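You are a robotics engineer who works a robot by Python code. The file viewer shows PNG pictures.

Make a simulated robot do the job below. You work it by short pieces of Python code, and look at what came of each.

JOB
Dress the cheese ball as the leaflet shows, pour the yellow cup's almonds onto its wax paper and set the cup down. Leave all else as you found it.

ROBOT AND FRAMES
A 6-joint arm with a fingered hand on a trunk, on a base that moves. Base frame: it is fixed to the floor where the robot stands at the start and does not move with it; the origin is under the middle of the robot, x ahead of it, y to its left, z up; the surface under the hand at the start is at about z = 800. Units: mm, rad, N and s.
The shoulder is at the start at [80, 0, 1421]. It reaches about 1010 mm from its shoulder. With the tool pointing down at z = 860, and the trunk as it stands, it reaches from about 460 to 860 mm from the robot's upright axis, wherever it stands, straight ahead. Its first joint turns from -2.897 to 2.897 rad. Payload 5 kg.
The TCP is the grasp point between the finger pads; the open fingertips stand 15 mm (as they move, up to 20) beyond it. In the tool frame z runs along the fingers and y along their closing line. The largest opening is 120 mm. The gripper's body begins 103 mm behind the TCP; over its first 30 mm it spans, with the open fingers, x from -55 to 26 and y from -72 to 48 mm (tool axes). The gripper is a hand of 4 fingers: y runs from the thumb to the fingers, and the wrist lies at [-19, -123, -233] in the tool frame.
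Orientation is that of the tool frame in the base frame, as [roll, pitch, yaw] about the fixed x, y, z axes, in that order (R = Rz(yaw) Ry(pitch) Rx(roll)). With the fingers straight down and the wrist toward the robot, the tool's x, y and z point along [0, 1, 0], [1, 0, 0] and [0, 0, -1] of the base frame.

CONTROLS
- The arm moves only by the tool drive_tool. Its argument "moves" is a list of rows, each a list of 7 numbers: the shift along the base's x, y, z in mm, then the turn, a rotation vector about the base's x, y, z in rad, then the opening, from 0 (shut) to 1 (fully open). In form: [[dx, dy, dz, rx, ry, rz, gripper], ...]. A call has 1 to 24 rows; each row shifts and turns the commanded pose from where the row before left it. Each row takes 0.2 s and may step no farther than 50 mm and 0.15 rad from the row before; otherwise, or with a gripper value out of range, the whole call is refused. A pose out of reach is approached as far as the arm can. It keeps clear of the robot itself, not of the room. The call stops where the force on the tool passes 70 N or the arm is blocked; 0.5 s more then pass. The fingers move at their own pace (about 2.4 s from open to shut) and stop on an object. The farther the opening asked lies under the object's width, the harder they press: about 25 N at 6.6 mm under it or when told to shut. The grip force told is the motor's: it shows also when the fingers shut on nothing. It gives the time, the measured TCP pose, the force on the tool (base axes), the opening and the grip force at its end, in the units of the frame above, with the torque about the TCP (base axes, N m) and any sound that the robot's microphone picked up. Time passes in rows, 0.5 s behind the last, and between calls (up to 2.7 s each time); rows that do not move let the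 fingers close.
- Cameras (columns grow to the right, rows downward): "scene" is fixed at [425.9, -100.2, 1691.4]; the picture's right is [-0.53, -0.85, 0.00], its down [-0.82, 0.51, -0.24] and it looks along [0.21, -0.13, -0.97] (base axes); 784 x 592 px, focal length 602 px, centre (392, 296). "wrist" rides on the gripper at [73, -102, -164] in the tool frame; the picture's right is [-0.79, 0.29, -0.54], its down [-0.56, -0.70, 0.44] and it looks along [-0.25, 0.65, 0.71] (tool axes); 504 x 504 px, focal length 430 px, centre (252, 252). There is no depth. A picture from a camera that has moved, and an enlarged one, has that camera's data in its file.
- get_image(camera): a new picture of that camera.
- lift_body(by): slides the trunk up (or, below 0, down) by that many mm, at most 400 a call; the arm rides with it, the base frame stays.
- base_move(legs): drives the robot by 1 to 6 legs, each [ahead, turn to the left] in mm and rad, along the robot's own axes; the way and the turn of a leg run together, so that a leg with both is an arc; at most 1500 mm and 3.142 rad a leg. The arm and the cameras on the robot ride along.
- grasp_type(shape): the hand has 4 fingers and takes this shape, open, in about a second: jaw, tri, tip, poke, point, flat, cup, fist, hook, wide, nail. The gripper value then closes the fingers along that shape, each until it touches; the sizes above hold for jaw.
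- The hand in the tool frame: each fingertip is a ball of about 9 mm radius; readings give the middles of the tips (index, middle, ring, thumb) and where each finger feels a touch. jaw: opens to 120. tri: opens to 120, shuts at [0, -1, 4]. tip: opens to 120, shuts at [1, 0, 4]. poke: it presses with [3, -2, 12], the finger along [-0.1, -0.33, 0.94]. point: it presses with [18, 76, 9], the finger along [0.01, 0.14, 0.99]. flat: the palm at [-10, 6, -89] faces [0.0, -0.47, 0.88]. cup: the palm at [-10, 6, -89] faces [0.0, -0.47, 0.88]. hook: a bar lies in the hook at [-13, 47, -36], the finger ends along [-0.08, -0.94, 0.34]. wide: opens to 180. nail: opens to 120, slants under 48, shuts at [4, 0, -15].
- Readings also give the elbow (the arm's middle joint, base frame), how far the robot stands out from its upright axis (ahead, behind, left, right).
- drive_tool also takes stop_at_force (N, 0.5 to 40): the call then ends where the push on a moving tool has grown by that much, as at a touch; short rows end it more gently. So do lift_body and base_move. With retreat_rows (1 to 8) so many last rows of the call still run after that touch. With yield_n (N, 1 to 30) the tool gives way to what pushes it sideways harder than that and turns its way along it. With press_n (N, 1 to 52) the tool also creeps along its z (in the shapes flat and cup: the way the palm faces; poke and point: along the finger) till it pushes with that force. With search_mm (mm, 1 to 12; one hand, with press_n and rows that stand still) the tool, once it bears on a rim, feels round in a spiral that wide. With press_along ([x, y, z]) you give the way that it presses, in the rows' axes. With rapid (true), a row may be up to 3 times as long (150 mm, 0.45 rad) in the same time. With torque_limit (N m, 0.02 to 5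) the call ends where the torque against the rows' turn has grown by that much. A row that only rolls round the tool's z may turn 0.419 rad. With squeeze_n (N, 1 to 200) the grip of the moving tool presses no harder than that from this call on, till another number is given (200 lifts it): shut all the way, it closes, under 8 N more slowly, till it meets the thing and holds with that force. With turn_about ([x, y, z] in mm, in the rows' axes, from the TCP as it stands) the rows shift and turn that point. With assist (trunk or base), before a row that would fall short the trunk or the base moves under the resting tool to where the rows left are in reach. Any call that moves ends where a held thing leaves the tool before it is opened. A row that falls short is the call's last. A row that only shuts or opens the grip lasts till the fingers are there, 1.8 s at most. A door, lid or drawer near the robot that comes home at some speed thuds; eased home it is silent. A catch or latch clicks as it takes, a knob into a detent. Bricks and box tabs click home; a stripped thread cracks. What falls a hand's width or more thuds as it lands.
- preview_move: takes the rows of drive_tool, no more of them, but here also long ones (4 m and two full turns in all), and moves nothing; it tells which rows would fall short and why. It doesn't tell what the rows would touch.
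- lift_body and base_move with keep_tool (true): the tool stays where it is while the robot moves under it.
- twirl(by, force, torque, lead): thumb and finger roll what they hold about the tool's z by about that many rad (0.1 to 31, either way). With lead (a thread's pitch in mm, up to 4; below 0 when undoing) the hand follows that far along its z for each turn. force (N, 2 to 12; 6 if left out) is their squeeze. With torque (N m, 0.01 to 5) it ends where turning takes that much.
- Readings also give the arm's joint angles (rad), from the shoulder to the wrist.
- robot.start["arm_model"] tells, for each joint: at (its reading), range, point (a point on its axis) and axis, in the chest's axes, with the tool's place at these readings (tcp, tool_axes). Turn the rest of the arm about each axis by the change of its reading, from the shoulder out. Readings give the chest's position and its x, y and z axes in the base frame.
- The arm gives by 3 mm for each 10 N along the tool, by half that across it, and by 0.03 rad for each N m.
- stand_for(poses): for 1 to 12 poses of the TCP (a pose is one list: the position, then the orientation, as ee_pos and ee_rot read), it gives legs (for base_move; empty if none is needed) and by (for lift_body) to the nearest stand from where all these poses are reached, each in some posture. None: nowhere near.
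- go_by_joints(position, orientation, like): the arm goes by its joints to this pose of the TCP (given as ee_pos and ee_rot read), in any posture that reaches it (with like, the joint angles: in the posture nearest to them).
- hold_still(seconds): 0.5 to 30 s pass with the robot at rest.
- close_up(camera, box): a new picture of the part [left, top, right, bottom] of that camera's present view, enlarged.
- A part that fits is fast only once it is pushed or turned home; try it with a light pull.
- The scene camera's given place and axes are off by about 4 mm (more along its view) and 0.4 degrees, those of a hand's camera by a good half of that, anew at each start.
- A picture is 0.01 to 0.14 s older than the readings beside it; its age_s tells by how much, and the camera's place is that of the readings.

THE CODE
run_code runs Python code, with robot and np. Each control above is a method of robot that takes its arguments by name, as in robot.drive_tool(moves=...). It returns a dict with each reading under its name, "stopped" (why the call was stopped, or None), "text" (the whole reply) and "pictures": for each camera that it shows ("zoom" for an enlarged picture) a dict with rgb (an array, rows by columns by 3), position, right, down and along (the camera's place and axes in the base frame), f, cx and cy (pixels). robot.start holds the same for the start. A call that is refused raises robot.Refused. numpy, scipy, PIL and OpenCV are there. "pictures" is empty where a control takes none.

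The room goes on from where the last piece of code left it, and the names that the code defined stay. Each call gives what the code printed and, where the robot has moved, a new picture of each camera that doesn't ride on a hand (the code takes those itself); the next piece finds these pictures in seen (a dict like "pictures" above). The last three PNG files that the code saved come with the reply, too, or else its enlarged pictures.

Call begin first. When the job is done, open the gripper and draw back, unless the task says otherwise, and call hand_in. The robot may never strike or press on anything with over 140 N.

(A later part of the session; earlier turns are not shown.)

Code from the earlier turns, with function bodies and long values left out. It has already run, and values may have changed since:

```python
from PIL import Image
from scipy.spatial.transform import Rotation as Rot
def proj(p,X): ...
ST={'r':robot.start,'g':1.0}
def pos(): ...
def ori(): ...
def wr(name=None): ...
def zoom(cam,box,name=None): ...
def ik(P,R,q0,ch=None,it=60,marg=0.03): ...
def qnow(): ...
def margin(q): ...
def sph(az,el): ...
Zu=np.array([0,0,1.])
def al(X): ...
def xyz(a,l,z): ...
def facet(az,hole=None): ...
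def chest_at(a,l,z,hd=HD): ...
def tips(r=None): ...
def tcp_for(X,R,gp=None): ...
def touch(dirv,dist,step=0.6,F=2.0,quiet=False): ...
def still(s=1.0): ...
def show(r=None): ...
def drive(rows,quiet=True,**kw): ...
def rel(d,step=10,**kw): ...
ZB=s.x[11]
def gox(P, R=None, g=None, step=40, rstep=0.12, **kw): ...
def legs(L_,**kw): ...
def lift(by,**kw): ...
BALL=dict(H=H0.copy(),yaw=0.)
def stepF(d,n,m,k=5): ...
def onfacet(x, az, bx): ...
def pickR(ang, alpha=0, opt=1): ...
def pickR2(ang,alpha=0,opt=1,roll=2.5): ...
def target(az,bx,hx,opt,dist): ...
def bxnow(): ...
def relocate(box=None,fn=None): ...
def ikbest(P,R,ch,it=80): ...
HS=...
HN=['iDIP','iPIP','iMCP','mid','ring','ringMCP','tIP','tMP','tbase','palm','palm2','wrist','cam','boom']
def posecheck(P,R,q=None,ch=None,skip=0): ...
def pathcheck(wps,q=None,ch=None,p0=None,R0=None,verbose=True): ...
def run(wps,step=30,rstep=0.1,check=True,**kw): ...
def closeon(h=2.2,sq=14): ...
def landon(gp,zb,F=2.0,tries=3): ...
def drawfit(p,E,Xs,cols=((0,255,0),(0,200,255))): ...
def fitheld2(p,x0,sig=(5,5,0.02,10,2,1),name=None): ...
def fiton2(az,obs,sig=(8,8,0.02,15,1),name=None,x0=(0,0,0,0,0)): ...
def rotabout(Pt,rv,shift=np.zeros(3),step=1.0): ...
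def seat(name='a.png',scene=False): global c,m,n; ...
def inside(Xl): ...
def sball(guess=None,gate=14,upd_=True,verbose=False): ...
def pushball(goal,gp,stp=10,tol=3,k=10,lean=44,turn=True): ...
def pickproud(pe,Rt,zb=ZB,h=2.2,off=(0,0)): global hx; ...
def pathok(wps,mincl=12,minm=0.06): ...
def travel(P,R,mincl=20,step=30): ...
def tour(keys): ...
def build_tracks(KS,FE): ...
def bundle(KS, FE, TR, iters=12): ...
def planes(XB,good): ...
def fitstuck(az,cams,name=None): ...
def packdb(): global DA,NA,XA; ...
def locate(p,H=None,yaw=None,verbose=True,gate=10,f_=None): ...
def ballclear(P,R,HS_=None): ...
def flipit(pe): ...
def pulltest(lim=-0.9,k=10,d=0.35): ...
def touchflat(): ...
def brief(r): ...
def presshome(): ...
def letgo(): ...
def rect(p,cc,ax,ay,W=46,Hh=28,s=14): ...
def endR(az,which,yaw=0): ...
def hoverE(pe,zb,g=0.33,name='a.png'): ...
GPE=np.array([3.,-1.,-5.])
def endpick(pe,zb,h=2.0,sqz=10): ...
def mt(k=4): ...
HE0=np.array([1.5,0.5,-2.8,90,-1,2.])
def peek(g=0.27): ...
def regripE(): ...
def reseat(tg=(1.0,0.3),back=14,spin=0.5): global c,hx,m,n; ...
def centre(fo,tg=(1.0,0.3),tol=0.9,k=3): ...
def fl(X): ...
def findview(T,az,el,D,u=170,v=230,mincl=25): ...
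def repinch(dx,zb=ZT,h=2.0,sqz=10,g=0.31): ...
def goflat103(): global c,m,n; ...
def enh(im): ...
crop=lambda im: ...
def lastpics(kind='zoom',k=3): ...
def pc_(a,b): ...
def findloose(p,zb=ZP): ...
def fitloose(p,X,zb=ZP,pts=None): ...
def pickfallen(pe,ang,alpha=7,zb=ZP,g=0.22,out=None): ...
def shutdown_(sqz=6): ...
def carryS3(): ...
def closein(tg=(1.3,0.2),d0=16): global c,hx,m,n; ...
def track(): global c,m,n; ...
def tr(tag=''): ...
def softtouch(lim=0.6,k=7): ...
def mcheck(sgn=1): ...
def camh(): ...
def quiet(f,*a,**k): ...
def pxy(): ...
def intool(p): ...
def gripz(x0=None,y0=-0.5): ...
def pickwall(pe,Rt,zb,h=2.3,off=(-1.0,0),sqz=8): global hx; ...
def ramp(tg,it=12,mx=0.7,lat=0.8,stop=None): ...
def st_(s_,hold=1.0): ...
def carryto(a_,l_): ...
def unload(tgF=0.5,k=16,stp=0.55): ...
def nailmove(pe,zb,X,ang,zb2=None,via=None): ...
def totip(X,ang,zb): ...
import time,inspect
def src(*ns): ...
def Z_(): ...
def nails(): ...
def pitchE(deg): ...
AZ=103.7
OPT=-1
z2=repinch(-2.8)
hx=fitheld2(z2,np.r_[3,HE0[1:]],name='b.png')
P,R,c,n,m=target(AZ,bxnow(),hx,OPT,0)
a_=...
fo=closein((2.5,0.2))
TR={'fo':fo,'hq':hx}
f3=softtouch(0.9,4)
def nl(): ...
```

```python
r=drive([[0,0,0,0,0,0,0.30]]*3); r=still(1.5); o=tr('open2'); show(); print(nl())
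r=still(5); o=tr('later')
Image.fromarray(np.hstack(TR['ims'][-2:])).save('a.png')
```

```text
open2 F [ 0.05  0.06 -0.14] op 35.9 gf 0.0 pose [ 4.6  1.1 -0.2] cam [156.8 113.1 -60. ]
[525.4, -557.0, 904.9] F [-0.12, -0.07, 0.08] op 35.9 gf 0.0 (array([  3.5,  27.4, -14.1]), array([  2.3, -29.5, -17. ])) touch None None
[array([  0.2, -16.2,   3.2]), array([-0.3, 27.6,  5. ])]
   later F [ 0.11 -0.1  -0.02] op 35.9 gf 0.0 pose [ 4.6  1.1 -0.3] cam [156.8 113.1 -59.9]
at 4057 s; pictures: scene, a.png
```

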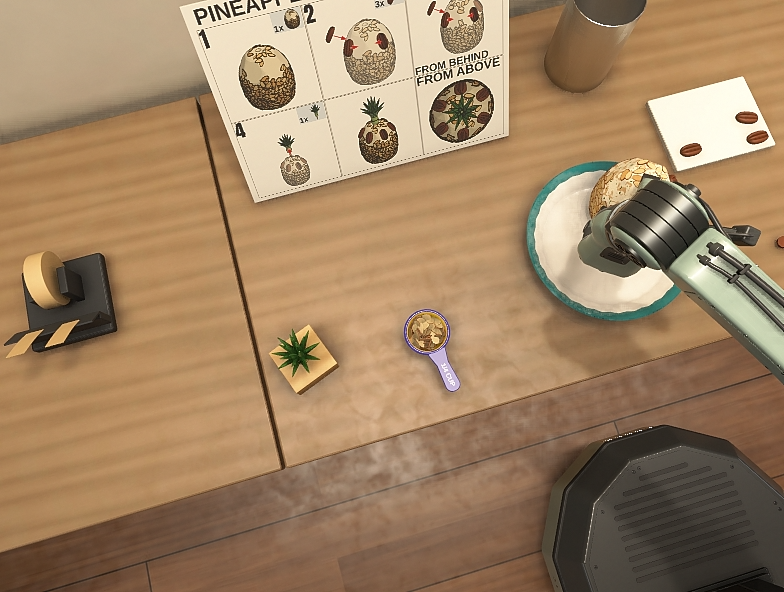

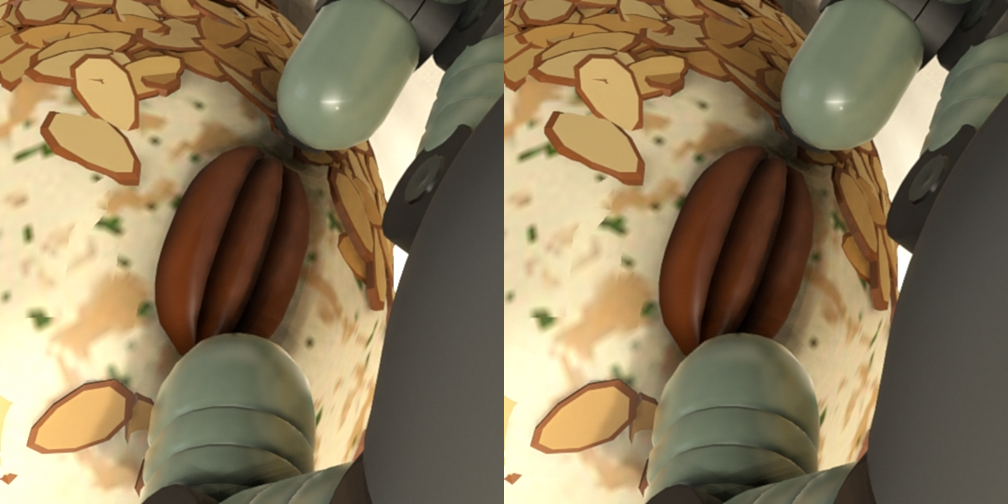

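```python
r=drive([[0,0,0,0,0,0,0.36]]*3); r=rel(n*16,step=1.5); r=still(0.6); STUCK=[223.7,103.7]
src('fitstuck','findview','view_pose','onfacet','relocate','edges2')
fo=seat(scene=False)
```

```text
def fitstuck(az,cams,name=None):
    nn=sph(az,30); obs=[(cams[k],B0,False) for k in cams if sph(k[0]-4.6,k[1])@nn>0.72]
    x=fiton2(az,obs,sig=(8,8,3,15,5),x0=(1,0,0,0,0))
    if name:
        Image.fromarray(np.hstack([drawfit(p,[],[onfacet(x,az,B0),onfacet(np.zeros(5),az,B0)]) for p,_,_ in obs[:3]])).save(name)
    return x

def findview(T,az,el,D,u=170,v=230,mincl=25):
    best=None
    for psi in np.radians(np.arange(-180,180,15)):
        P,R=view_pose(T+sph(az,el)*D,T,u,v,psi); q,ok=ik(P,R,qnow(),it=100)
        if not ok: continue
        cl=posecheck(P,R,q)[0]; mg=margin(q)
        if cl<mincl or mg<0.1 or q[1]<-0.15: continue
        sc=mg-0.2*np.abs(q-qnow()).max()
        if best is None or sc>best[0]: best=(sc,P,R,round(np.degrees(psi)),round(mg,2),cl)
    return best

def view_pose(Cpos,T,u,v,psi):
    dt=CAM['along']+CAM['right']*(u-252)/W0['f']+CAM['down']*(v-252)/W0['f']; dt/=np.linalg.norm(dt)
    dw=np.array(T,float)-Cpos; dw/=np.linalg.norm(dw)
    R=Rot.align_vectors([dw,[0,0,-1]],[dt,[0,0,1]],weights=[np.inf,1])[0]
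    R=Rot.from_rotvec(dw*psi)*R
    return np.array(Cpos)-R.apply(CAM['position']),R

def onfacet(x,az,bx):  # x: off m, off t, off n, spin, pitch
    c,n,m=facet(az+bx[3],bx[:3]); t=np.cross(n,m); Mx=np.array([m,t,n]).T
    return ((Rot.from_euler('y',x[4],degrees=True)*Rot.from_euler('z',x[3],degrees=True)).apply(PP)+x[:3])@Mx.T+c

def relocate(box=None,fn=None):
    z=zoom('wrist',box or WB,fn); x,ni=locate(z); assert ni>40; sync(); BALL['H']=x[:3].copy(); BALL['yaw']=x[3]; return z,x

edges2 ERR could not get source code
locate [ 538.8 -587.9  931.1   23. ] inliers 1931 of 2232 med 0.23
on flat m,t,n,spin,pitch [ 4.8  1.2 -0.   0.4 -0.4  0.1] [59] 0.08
at 4061 s; pictures: scene, a.png
```

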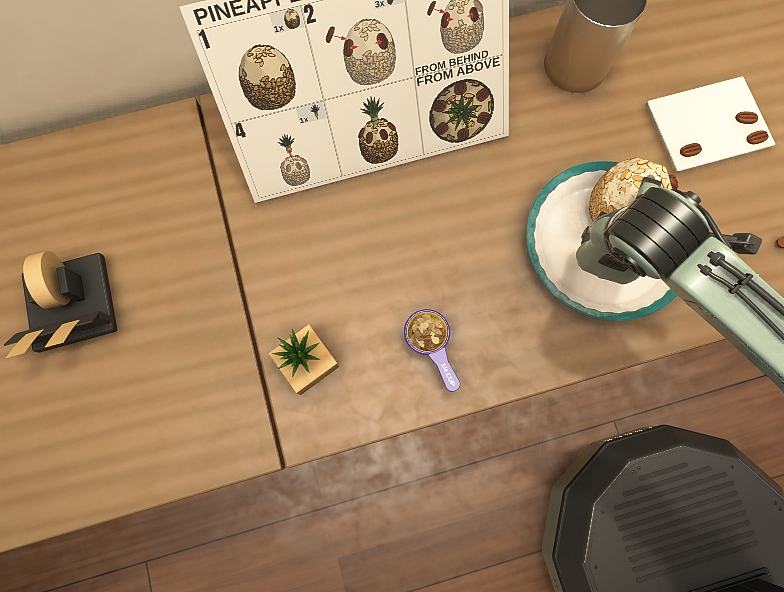

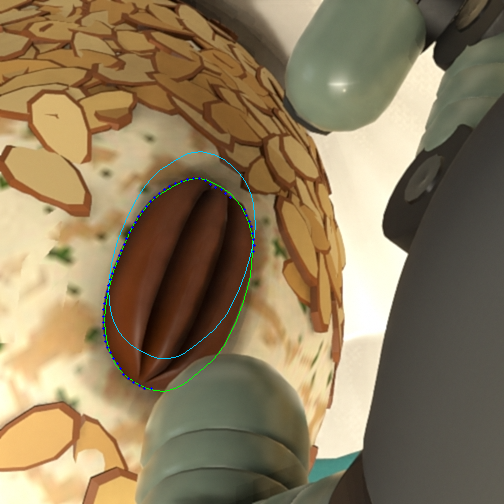

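```python
r=rel(n*40,step=8); r=still(0.5)
obs=[]; ims=[]
cc,nn,mm=facet(103.7+BALL['yaw'],BALL['H'])
for az_,el_ in ((126,30),(160,35),(185,45),(100,45)):
    b=findview(cc,az_,el_,235)
    if b is None: print('no view',az_,el_); continue
    ok=travel(b[1],b[2]); print(az_,el_,b[3:],ok)
    if not ok: continue
    r=still(0.6); z,x=relocate([40,100,300,360]); uv=proj(z,cc); p=wr(); uv=proj(p,cc); z3=zoom('wrist',[uv[0]-65,uv[1]-65,uv[0]+65,uv[1]+65]); obs.append((z3,x,False)); ims.append(z['rgb'])
fo=fiton2(103.7,obs,sig=(8,8,3,15,5),x0=(4,1,0,0,0),name='a.png'); Image.fromarray(np.hstack(ims)).save('b.png')
```

```text
126 30 (-165, 0.6, 28) True
locate [ 539.7 -588.   931.8   23.3] inliers 1926 of 2230 med 0.27
160 35 (-165, 0.97, 40) True
locate [ 538.5 -586.1  932.4   23.2] inliers 1905 of 2247 med 0.21
185 45 (-120, 0.8, 40) True
locate [ 539.2 -587.5  932.2   23.1] inliers 2004 of 2276 med 0.22
100 45 (105, 0.36, 31) True
locate [ 539.1 -588.7  933.7   23. ] inliers 2002 of 2241 med 0.26
on flat m,t,n,spin,pitch [ 4.6  1.4 -0.4 -0.2 -0.3  0.1] [90, 90, 90, 90] 0.1
at 4075 s; pictures: scene
```

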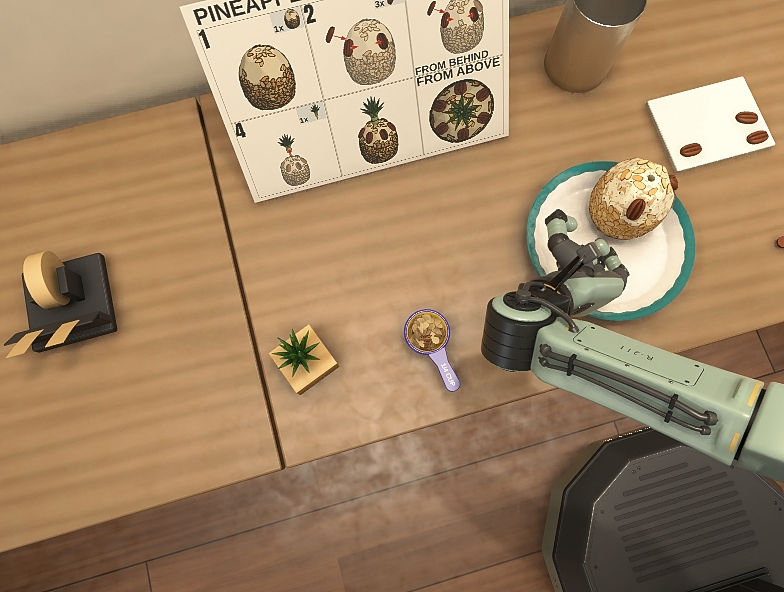

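```python
Image.fromarray(np.hstack(ims[:3])).save('v1.png')
Image.fromarray(np.hstack([drawfit(p,[],[onfacet(fo,103.7,bx),onfacet(np.array([1.3,0,0,0,0]),103.7,bx)]) for p,bx,_ in obs[:3]])).save('v2.png')
z=zoom('scene',[170,0,520,210],'v3.png')
import os; print(sorted(os.listdir('.')))
```

```text
['.link', '.mark', '.new', '.shown', 'a.png', 'b.png', 'c.png', 'nail.png', 'now.json', 'p1.png', 'p2.png', 'p3.png', 'pics', 'printed.txt', 'q1.png', 'q2.png', 'q3.png', 's1.png', 's2.png', 't.png', 'tip.png', 'top.png', 'v1.png', 'v2.png', 'v3.png']
at 4075 s; pictures: v1.png, v2.png, v3.png
```

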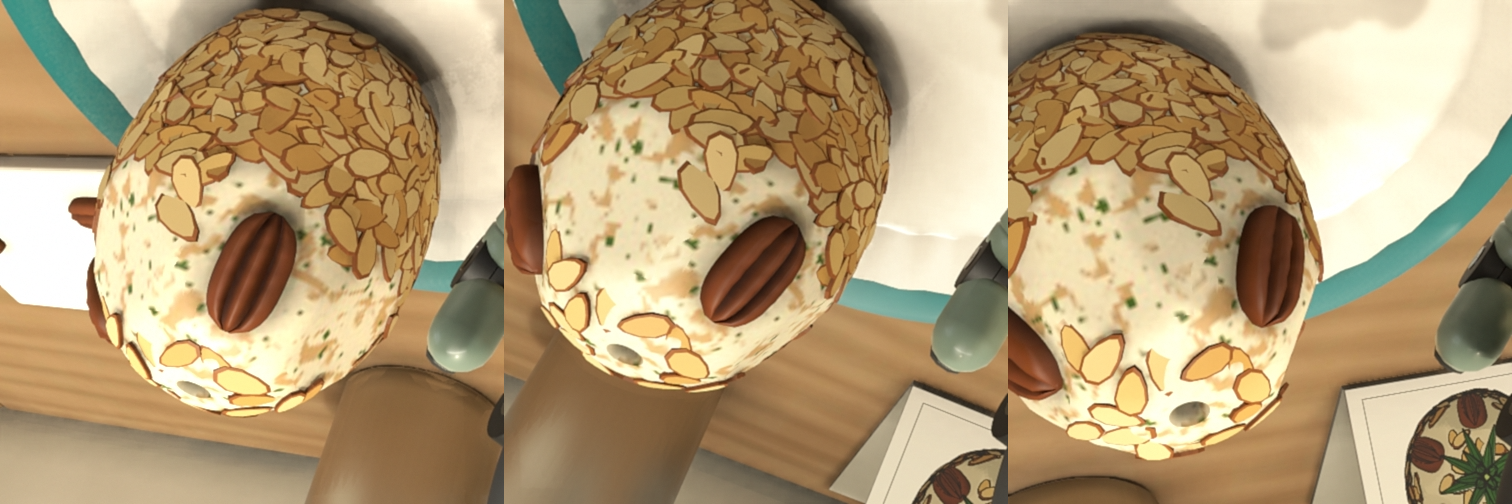

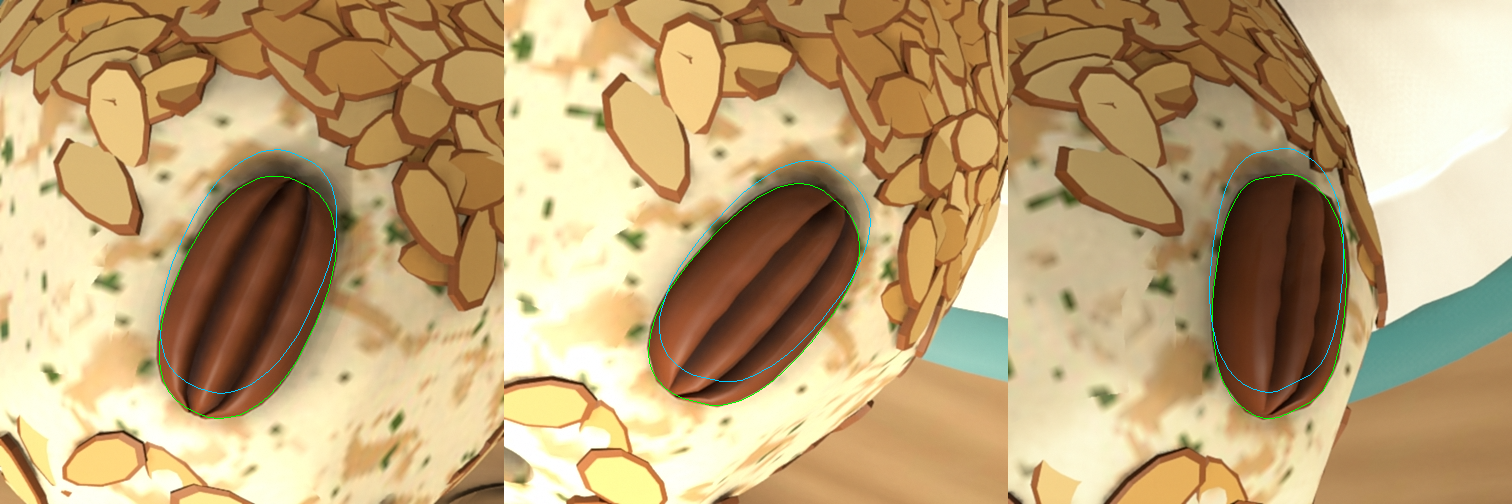

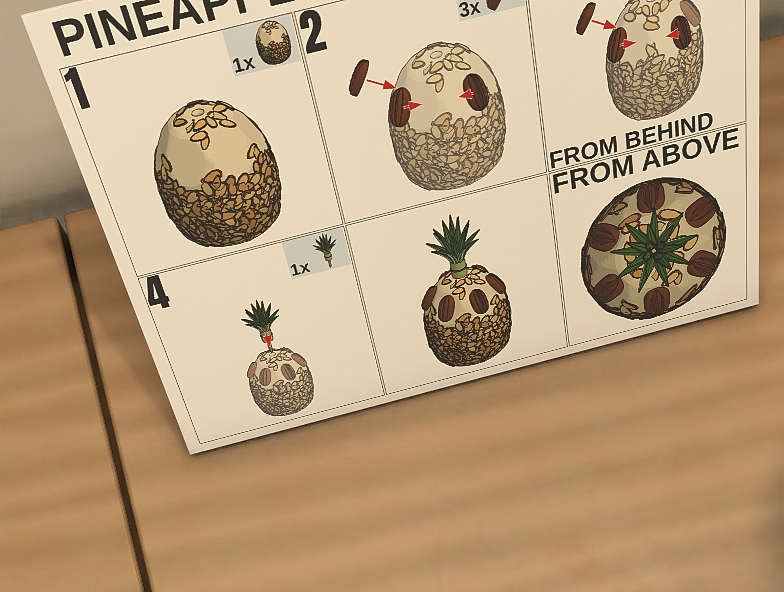

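```python
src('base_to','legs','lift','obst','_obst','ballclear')
hxE=np.array([4.5,2.5,-2.8,91,-1,2])
def reachmap(az,bx,As=(-60,20,60),Ls=(-860,-760,-660,-560,-460,-360),Zs=(1330,1420,1510),phs=(0,16)):
    P,R,c_,n_,m_=target(az,bx,hxE,-1,0); out=[]
    for l_ in Ls:
        best=None
        for a_ in As:
            for z_ in Zs:
                ch=chest_at(a_,l_,z_); q=ikbest(P,R,ch)
                if q is None: continue
                mg=margin(q); cl=posecheck(P,R,q,ch,skip=8)[0]; q2=q[1]
                for ph,d_ in ((16,0),(0,60)):
                    q1,ok=ik(P+n_*d_,R*Rot.from_euler('x',ph,degrees=True),q,ch,it=100); mg=min(mg,margin(q1) if ok else -1); q2=min(q2,q1[1])
                if q2<-0.15 or cl<15: continue
                if best is None or mg>best[0]: best=(round(mg,2),a_,z_,cl,q.round(2))
        print(az,'l',l_,best)
t0=time.time()
for az in (163.7,283.7,343.7,43.7): reachmap(az,bxnow())
print(time.time()-t0)
```

```text
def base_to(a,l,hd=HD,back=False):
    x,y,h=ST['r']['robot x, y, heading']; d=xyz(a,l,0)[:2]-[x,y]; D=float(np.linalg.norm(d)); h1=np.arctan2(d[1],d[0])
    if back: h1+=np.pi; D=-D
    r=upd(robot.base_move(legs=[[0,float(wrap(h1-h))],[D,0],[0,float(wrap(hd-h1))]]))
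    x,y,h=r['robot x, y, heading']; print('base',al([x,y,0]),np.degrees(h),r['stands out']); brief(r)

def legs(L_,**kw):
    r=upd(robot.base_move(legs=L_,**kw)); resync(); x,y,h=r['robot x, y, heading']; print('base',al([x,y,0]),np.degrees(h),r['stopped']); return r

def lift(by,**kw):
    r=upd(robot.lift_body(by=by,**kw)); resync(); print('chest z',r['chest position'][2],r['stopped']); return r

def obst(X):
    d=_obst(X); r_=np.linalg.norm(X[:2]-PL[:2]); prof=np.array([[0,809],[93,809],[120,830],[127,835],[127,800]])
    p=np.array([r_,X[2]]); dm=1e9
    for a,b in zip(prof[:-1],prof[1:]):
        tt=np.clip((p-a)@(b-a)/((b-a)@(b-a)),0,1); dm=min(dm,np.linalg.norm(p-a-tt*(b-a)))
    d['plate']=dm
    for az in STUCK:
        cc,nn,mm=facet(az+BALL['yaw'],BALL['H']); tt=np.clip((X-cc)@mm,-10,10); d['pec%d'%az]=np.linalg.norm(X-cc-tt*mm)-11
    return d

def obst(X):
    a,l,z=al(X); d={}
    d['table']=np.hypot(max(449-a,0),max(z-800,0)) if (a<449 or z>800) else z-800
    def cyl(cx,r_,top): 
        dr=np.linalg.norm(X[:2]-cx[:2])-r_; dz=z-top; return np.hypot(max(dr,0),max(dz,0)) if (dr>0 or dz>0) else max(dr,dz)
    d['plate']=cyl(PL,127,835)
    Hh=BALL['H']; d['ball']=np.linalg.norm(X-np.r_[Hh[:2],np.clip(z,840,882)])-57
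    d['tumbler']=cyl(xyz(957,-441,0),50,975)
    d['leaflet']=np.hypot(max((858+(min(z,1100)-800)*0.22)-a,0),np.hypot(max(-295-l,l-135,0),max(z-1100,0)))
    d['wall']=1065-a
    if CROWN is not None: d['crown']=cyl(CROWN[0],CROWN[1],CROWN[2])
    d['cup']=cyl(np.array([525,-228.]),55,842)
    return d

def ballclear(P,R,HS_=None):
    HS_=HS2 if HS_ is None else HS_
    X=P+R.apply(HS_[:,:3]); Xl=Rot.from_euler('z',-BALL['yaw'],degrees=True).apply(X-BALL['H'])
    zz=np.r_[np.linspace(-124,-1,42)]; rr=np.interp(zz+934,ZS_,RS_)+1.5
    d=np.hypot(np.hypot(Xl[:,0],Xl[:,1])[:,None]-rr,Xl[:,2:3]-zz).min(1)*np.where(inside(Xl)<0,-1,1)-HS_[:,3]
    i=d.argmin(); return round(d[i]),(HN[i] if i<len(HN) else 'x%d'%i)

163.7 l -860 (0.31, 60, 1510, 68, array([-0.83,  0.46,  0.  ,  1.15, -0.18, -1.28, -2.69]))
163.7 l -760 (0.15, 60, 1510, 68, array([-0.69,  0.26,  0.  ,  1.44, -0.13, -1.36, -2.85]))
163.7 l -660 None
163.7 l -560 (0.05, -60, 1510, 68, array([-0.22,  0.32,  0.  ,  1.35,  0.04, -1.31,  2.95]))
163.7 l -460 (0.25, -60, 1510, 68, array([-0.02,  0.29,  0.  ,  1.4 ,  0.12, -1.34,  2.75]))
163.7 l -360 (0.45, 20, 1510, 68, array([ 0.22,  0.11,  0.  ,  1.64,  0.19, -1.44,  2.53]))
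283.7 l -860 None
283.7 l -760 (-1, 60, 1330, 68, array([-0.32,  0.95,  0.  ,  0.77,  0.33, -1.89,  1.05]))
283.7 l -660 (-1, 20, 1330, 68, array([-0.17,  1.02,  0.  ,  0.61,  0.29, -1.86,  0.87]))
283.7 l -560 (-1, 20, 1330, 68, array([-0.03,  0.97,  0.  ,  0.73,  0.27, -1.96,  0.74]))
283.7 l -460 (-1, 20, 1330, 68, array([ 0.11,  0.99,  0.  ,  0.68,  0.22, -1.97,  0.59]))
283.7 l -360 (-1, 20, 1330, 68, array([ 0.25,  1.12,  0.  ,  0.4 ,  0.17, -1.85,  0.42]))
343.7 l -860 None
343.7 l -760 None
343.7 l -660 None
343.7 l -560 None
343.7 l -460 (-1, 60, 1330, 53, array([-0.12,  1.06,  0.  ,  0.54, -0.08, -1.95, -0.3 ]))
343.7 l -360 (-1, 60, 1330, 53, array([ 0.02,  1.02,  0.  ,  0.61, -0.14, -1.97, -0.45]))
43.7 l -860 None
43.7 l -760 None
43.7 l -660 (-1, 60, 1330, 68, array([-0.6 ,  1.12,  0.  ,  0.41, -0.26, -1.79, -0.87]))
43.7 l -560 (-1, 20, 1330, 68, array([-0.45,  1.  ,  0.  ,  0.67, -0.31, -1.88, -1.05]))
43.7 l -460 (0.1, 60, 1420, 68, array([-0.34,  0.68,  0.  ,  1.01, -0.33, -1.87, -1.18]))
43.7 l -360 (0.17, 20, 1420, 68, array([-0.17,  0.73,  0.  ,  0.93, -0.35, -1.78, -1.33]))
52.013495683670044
at 4075 s; pictures: none, as the robot has not moved
```

```python
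print(al(pos()),qnow())
ok=travel(xyz(500,-420,1030),pickR(60)); print(ok); show(); print(qnow(),ST['r']['stands out'])
assert ok
r=legs([[0,-0.6],[-285,0],[0,0.6]])
a_,l_,_=al(list(r['robot x, y, heading'][:2])+[0]); r=legs([[20-a_,0]]); show()
```

```text
[ 650.459 -315.728  893.5  ] [-0.778  0.742  0.     0.379 -0.81  -1.491 -2.423]
False
[535.7, -485.6, 893.5] F [-0.06, 0.26, 0.04] op 42.8 gf 0.0 (array([  3.4,  31.1, -14.7]), array([  3.2, -31.9, -17.4])) touch None None
[-0.778  0.742  0.     0.379 -0.81  -1.491 -2.423] [662.0, 296.0, 480.0, 338.0]
Traceback (most recent call last):
  File "code338", line 3, in <module>
    assert ok
           ^^
AssertionError
at 4075 s; pictures: none, as the robot has not moved
```

```python
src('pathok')
print(ST['CR'].as_matrix().round(2))
wps=[(ST['C']+[0,0,90]+sph(130,0)*20,None),(xyz(600,-330,1000),pickR(130,10,1)),(xyz(540,-420,1010),pickR(50))]
print(pathcheck(wps))
```

```text
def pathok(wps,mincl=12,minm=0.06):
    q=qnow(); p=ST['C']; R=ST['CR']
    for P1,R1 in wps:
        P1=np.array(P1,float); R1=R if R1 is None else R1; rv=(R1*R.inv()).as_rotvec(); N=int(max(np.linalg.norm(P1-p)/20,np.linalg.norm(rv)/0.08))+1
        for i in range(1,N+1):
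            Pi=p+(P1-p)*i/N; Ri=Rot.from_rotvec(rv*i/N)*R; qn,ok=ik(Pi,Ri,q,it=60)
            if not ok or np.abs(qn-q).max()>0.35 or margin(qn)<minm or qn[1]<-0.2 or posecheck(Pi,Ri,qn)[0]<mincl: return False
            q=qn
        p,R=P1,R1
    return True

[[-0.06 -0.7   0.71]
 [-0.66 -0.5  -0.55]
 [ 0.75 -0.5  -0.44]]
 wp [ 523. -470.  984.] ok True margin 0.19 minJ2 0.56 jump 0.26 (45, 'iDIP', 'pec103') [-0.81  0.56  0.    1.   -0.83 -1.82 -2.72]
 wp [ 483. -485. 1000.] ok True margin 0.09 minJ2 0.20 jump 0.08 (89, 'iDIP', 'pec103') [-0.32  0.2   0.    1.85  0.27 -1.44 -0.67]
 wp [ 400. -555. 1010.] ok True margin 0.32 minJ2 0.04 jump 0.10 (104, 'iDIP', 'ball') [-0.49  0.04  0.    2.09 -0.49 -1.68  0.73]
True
at 4075 s; pictures: none, as the robot has not moved
```

```python
run(wps,step=20,rstep=0.09,check=False); show(); print(qnow(),ST['r']['stands out'])
r=legs([[0,-0.6],[-285,0],[0,0.6]])
a_,l_,_=al(list(r['robot x, y, heading'][:2])+[0]); r=legs([[20-a_,0]]); show()
```

```text
[400.3, -553.8, 1008.7] F [-0.8, -0.2, 0.2] op 42.8 gf 0.1 (array([  3.4,  31.1, -14.7]), array([  3.2, -31.9, -17.4])) touch None None
[-0.49   0.042  0.     2.093 -0.497 -1.682  0.733] [599.0, 296.0, 338.0, 338.0]
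base [-219.833 -395.497    0.   ] -16.615776058793873 None
base [  19.671 -401.83     0.   ] -17.188733853924695 None
[445.8, -404.6, 1009.5] F [-0.5, 1.0, 0.3] op 42.8 gf 0.1 (array([  3.4,  31.1, -14.7]), array([  3.2, -31.9, -17.4])) touch None None
at 4095 s; pictures: scene
```

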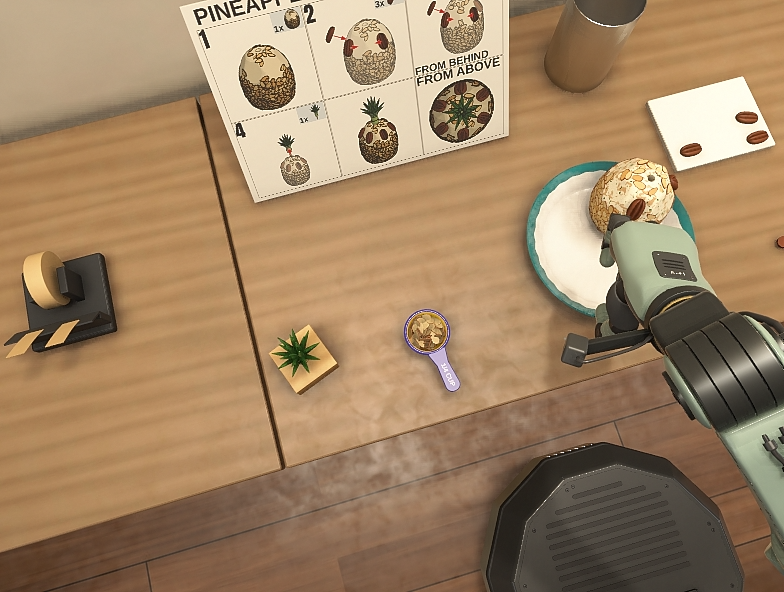

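```python
lift(1450-ST['r']['chest position'][2])
peA=np.array([562,-747,74.])
wps=[(np.array([470,-600,1020.]),pickR(20)),(np.array([535,-750,960.]),pickR(-16))]
run(wps,step=25,rstep=0.09)
pe=hoverE(peA,ZB); show()
```

```text
chest z 1450.4 None
 wp [ 470. -600. 1020.] ok True margin 0.17 minJ2 0.06 jump 0.05 (82, 'iDIP', 'ball') [-0.11  0.27  0.    1.99 -0.57 -1.84  0.76]
 wp [ 535. -750.  960.] ok True margin 0.18 minJ2 0.30 jump 0.15 (72, 'tIP', 'ball') [ 0.07  0.62  0.    1.22 -0.65 -1.73  1.34]
 wp [ 538. -737.  854.] ok True margin 0.31 minJ2 0.60 jump 0.07 (31, 'tMP', 'ball') [ 0.05  0.61  0.    0.92 -0.65 -1.5   1.54]
 wp [ 538. -737.  849.] ok True margin 0.52 minJ2 0.61 jump 0.02 (30, 'tMP', 'ball') [ 0.05  0.61  0.    0.9  -0.65 -1.49  1.55]
pecan [ 562.44  -752.289   73.407] 0.1432144795128088
[536.2, -738.5, 848.7] F [-0.18, -0.13, 0.14] op 40.3 gf 0.1 (array([  2.4,  29.6, -15. ]), array([  3.4, -29.8, -17.2])) touch None None
at 4104 s; pictures: scene, a.png
```

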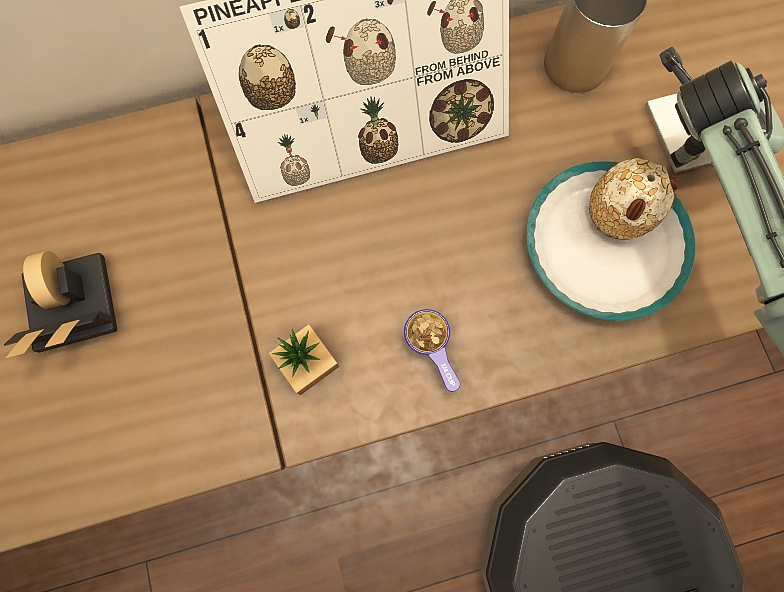

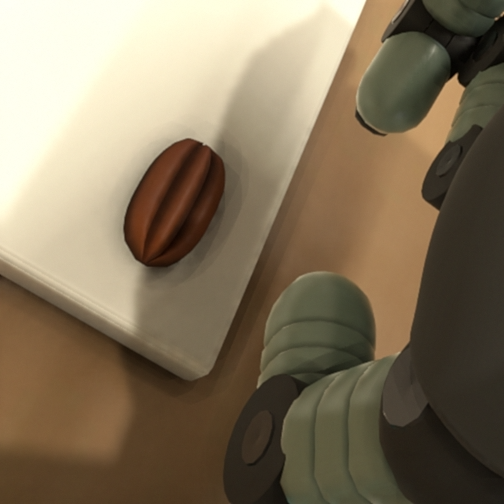

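```python
def endpick2(pe,zb,h=2.0,sqz=10):
    Rt=pickR2(pe[2]-90,1,-1,2.0); X=np.array([pe[0],pe[1],zb])
    r=gox(tcp_for(X+[0,0,25],Rt,GPE),Rt,step=10); r=gox(tcp_for(X+[0,0,11],Rt,GPE),Rt,step=5); r=still(0.5)
    r=gox(tcp_for(X+[0,0,4],Rt,GPE),Rt,step=1.2,stop_at_force=5); r=still(0.5); tz=landon(GPE,zb-1.5); assert tz<zb+3.5
    for i in range(2):
        z0=zoom('wrist',[170,250,330,410]); g_=fitheld2(z0,np.array([5,2.8,-4.8,91,-1,2]))
        dx=g_[0]-5.6; dy=g_[1]-2.2; da=g_[3]-91
        if abs(dx)<1.1 and abs(da)<3.5 and abs(dy)<2.5: break
        r=rel([0,0,2.5],step=2.5); d=ST['CR'].apply([dx,dy,0]); d[2]=0
        rotabout(ST['C']+ST['CR'].apply(GPE),-Zu*np.radians(da)*0.8,d); r=still(0.5)
        r=touch([0,0,-1],7,step=0.4,F=2.0,quiet=True); r=still(0.5); tz=landon(GPE,zb-1.5)
    z0=zoom('wrist',[170,250,330,410]); z1,z2=closeon(h,sqz); Image.fromarray(np.hstack([z0['rgb'],z1['rgb'],z2['rgb']])).save('a.png')
    assert 22<ST['r']['opening']<30
    return fitheld2(z2,np.r_[5,2.8,HE0[2:]],name='b.png')
hx=endpick2(pe,ZB)
```

```text
[560.1, -750.4, 805.5] F [0.24, 0.2, 0.32] op 39.3 gf 0.0 (array([  2.4,  29.6, -15. ]), array([  3.4, -29.8, -17.2])) touch [[8.2, 24.0, -5.3], None, None, None] None
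tool point z 810.5113514778222
held [ 1.22  2.63 -4.8  91.81 -0.98  1.97  0.18] 29 0.03
tool point z 811.117211655766
held [ 6.33  2.01 -4.8  90.02 -0.96  1.79  0.25] 36 0.05
[556.0, -749.6, 809.0] F [-0.07, 0.66, 2.33] op 25.2 gf 6.5 (array([  4.1,  22.2, -13.7]), array([  2.5, -24.7, -17. ])) touch [[6.1, 15.8, -5.6], None, None, [6.1, -17.6, -6.3]] None
[556.1, -749.7, 809.0] F [0.56, 0.37, 2.51] op 25.4 gf 10.2 (array([  4.1,  22.2, -13.7]), array([  1.9, -25. , -16.3])) touch [[6.1, 16.2, -5.5], None, None, [5.1, -18.3, -7.0]] None
[555.6, -748.7, 816.2] F [0.2, -0.16, -0.06] op 25.6 gf 10.3 (array([  4.1,  22.2, -13.7]), array([  1.9, -25. , -16.3])) touch [[6.3, 15.9, -5.8], None, None, [4.9, -18.1, -7.0]] None
held [ 6.57  2.43 -2.8  89.01 -0.97  1.87  0.18] 37 0.05
at 4125 s; pictures: scene, a.png, b.png
```

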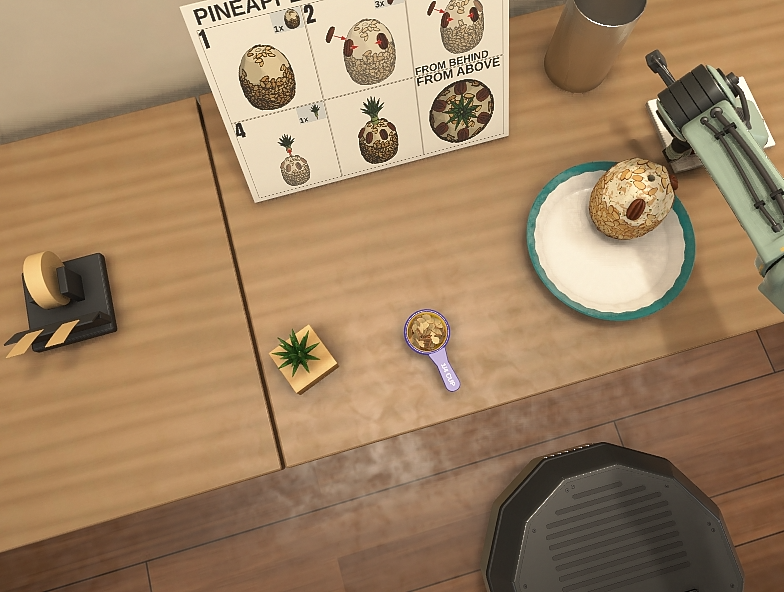

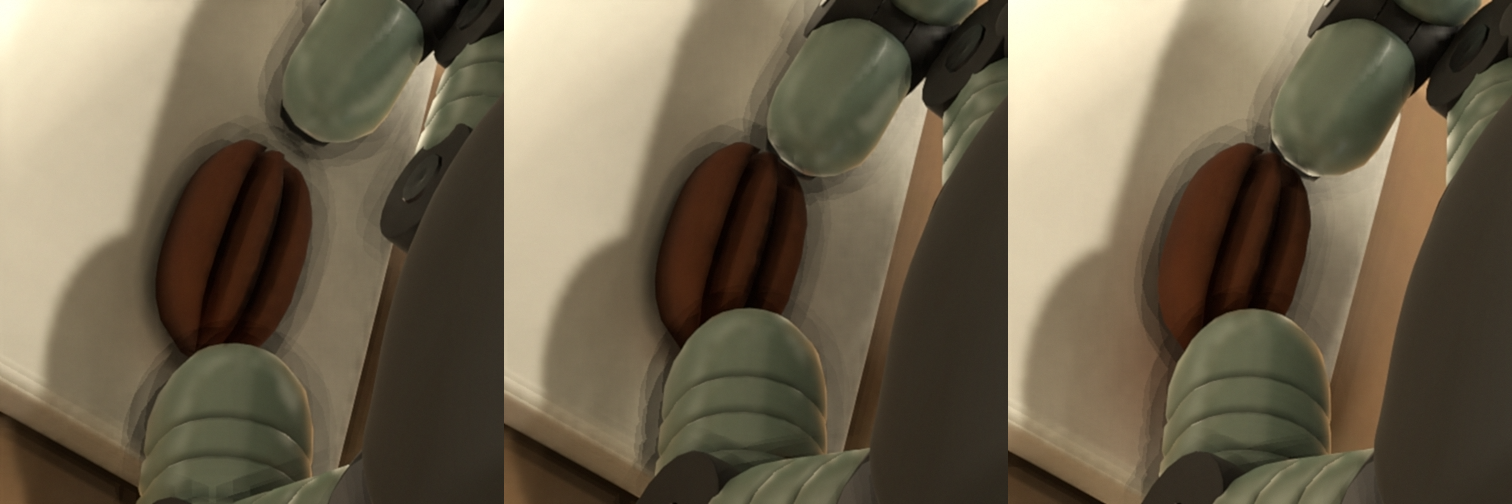

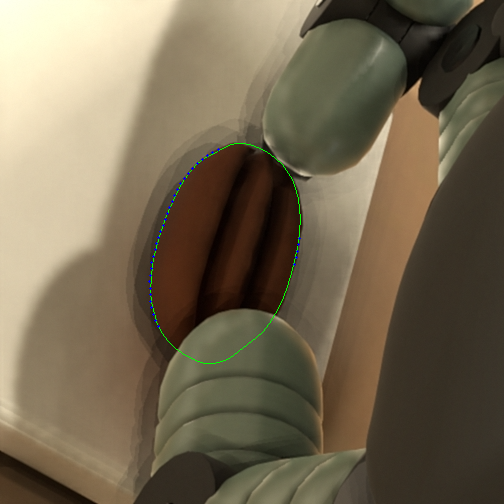

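```python
r=rel([0,0,30],step=6); r=rel([-15,-10,50],step=12); lift(1510-ST['r']['chest position'][2],keep_tool=True)
AZ=163.7; OPT=-1
P,R,c,n,m=target(AZ,bxnow(),hx,OPT,60)
wps=[(np.array([460,-735,920.]),pickR(-30)),(np.array([430,-640,935.]),Rot.from_rotvec((R*pickR(-30).inv()).as_rotvec()*0.6)*pickR(-30)),(P+n*25,R),(P,R)]
print(pathcheck(wps))
```

```text
chest z 1506.8 None
 wp [ 460. -735.  920.] ok True margin 0.28 minJ2 0.46 jump 0.14 (58, 'tIP', 'ball') [ 0.09  0.46  0.    1.2  -0.65 -1.73  1.63]
 wp [ 430. -640.  935.] ok True margin 0.15 minJ2 0.17 jump 0.07 (60, 'tIP', 'ball') [ 0.18  0.17  0.    1.75 -0.1  -1.84  2.17]
 wp [ 430. -595.  949.] ok True margin 0.19 minJ2 -0.04 jump 0.07 (74, 'tIP', 'ball') [ 0.23 -0.04  0.    1.95  0.22 -1.61  2.57]
 wp [ 451. -593.  936.] ok True margin 0.41 minJ2 0.00 jump 0.08 (65, 'iDIP', 'plate') [ 0.19  0.    0.    1.87  0.2  -1.56  2.59]
True
at 4130 s; pictures: scene
```

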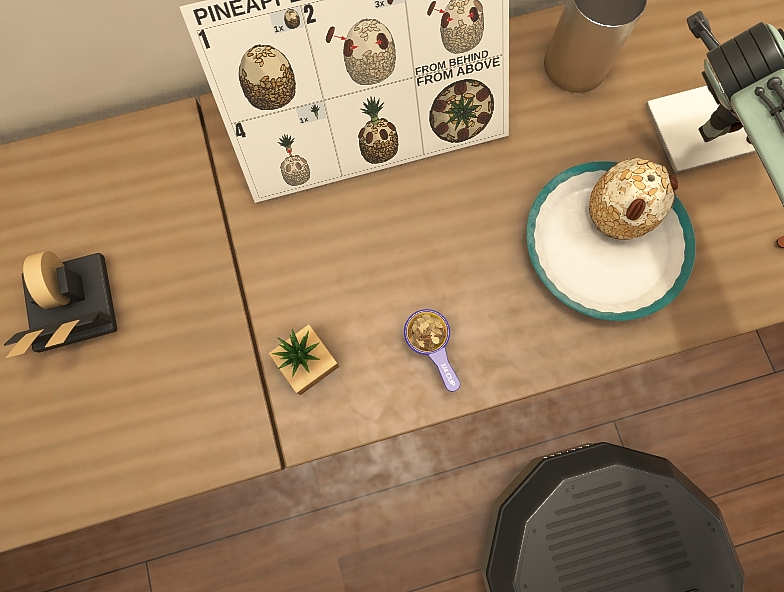

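```python
run(wps,step=18,rstep=0.08,check=False); r=still(0.5); show()
z,x=relocate(); P,R,c,n,m=target(AZ,x,hx,OPT,35); r=gox(P,R,step=8); r=still(0.5)
CORR=np.array([-1.0,-0.5])
fo=closein((3.0,0.5)); show(); print(nl())
```

```text
[452.5, -593.0, 937.3] F [0.07, -0.16, -0.08] op 25.2 gf 9.9 (array([  4.1,  22.2, -13.7]), array([  1.9, -25. , -16.3])) touch [[6.5, 16.4, -6.6], None, None, [4.6, -17.8, -6.1]] None
locate [ 538. -589.  933.   23.] inliers 1922 of 2222 med 0.2
locate [ 538.4 -590.2  931.7   23. ] inliers 1804 of 2151 med 0.19
held [ 6.86  2.5  -2.8  87.91 -0.9   1.76  0.18] 39 0.04
locate [ 538.  -588.8  932.8   23. ] inliers 1704 of 2123 med 0.19
locate [ 538.5 -588.9  932.3   23. ] inliers 1664 of 2086 med 0.18
touch [ 0.78 -0.04  0.01]
locate [ 537.8 -589.9  931.3   22.9] inliers 1837 of 2144 med 0.17
on flat m,t,n,spin,pitch [ 2.6  0.4 -0.   0.1  0.  -0. ] [38] 0.04
[503.3, -584.5, 905.6] F [-0.69, -0.07, 0.35] op 24.7 gf 9.9 (array([  4.1,  22.2, -13.7]), array([  2.2, -23.9, -16.3])) touch [[6.1, 17.5, -4.8], None, None, [3.4, -17.9, -6.0]] None
[array([  1.4, -10.7,   6. ]), array([ 1. , 22.5,  6.5])]
at 4149 s; pictures: scene, b.png, a.png
```

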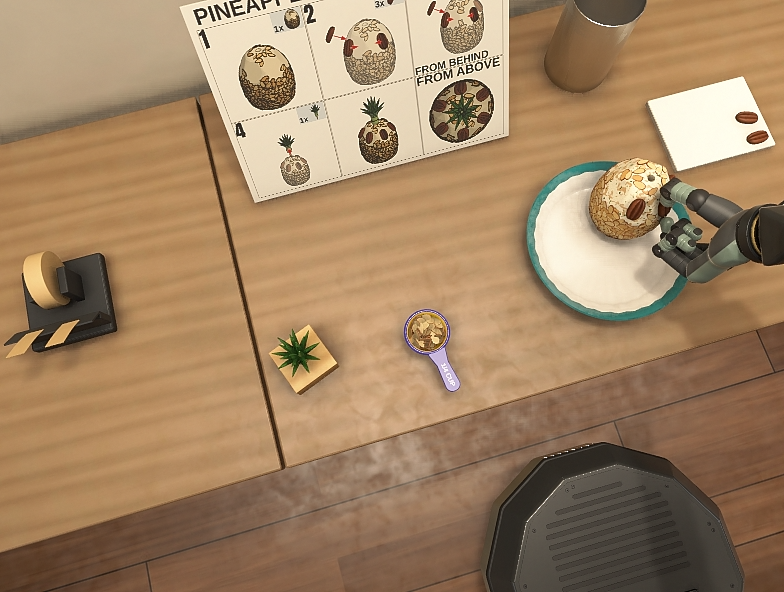

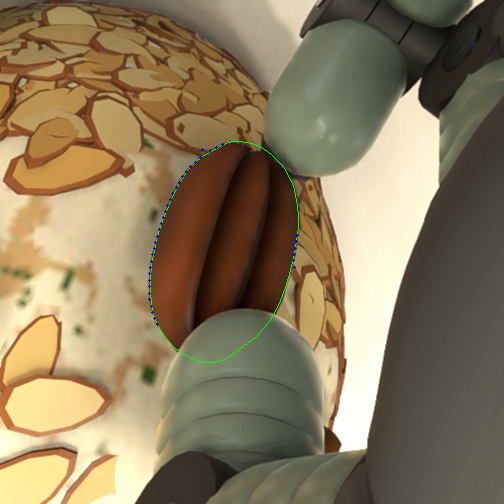

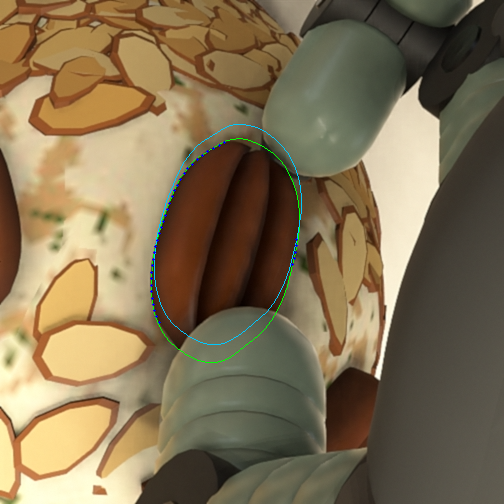

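```python
def gentle(lim=2.4,k=8,stp=0.5,sl=0.25):
    for i in range(k):
        f3,r=stepF(-n*stp-m*stp*sl,n,m,5); print('   ',f3.round(2))
        if f3[0]>lim: break
    return f3
def release():
    o0=tr('pressed')
    for s_ in (5,1.5): r=drive([[0,0,0,0,0,0,0]]*3,squeeze_n=s_)
    o1=tr('relaxed'); print(nl())
    r=drive([[0,0,0,0,0,0,0.26]]*3); r=still(0.8); o2=tr('open'); show(); print(nl())
    Image.fromarray(np.hstack(TR['ims'][-3:])).save('a.png'); return o1[0],o2[0]
TR={'fo':fo,'hq':hx}
f3=gentle(); p1,p2=release()
```

```text
[ 1.29 -0.71  1.01]
    [ 1.37 -1.35  1.5 ]
    [ 3.54 -0.21  0.7 ]
   pressed F [ 3.54 -0.21  0.7 ] op 24.8 gf 9.9 pose [ 2.6  0.4 -0.1] cam [157.4 108.3 -66.1]
   relaxed F [ 2.32 -0.12  1.35] op 26.0 gf 1.6 pose [ 2.7  0.3 -0.1] cam [157.  108.  -65.7]
[array([ -0.2, -11.3,   5. ]), array([-0.5, 22.5,  4.4])]
   open F [0.17 0.2  0.07] op 30.2 gf 0.0 pose [ 2.7  0.3 -0.1] cam [155.5 108.2 -66.4]
[505.5, -585.6, 904.9] F [-0.05, 0.06, 0.26] op 30.2 gf 0.0 (array([  3.8,  24.6, -14.6]), array([  2.7, -26.8, -15.5])) touch None None
[array([  0.2, -12.6,   5.1]), array([-2.1, 25.7,  4.5])]
at 4158 s; pictures: scene, a.png
```

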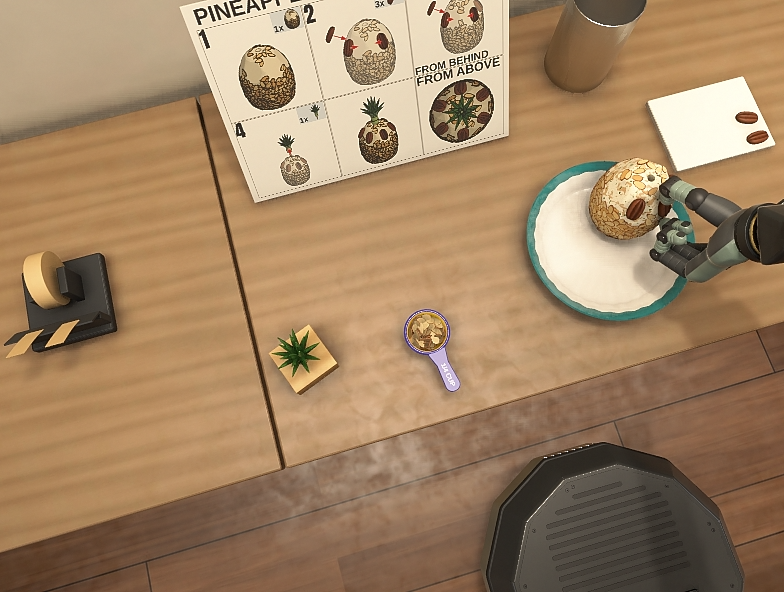

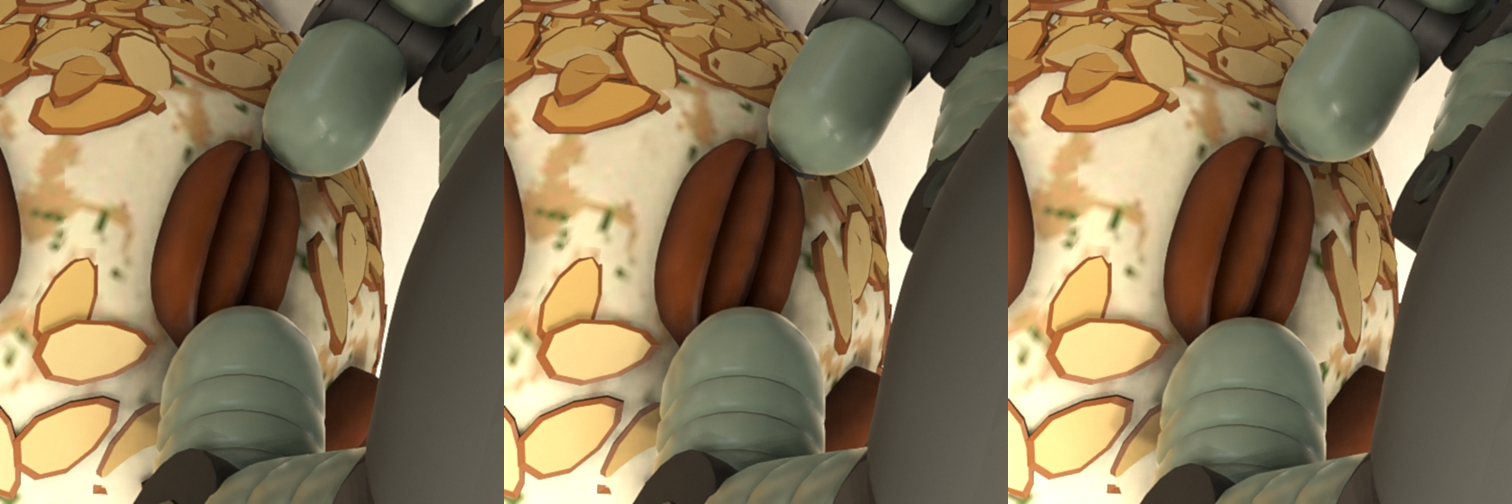

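```python
def finish(p1):
    r=drive([[0,0,0,0,0,0,0.30]]*3); r=still(1.5); o=tr('open2'); show()
    assert abs(o[0][0]-p1[0])<0.8,'slid'
    r=drive([[0,0,0,0,0,0,0.36]]*3); r=rel(n*16,step=1.5); r=still(0.6); fo=seat(); STUCK.append(AZ); r=rel(n*40,step=8); r=still(0.5); wr('b.png'); print(STUCK)
finish(p1)
```

```text
open2 F [-0.01  0.01  0.05] op 35.2 gf 0.0 pose [ 2.7  0.3 -0.1] cam [155.5 108.2 -66.5]
[505.5, -585.6, 904.8] F [0.01, 0.05, 0.0] op 35.2 gf 0.0 (array([  3.6,  28.1, -14.4]), array([  3.3, -27.5, -16.6])) touch None None
locate [ 538.5 -589.5  932.9   23.1] inliers 1771 of 2165 med 0.19
on flat m,t,n,spin,pitch [ 3.   0.4 -0.   0.5 -0.3  0.1] [62] 0.09
[223.7, 103.7, 163.7]
at 4166 s; pictures: scene, a.png, b.png
```

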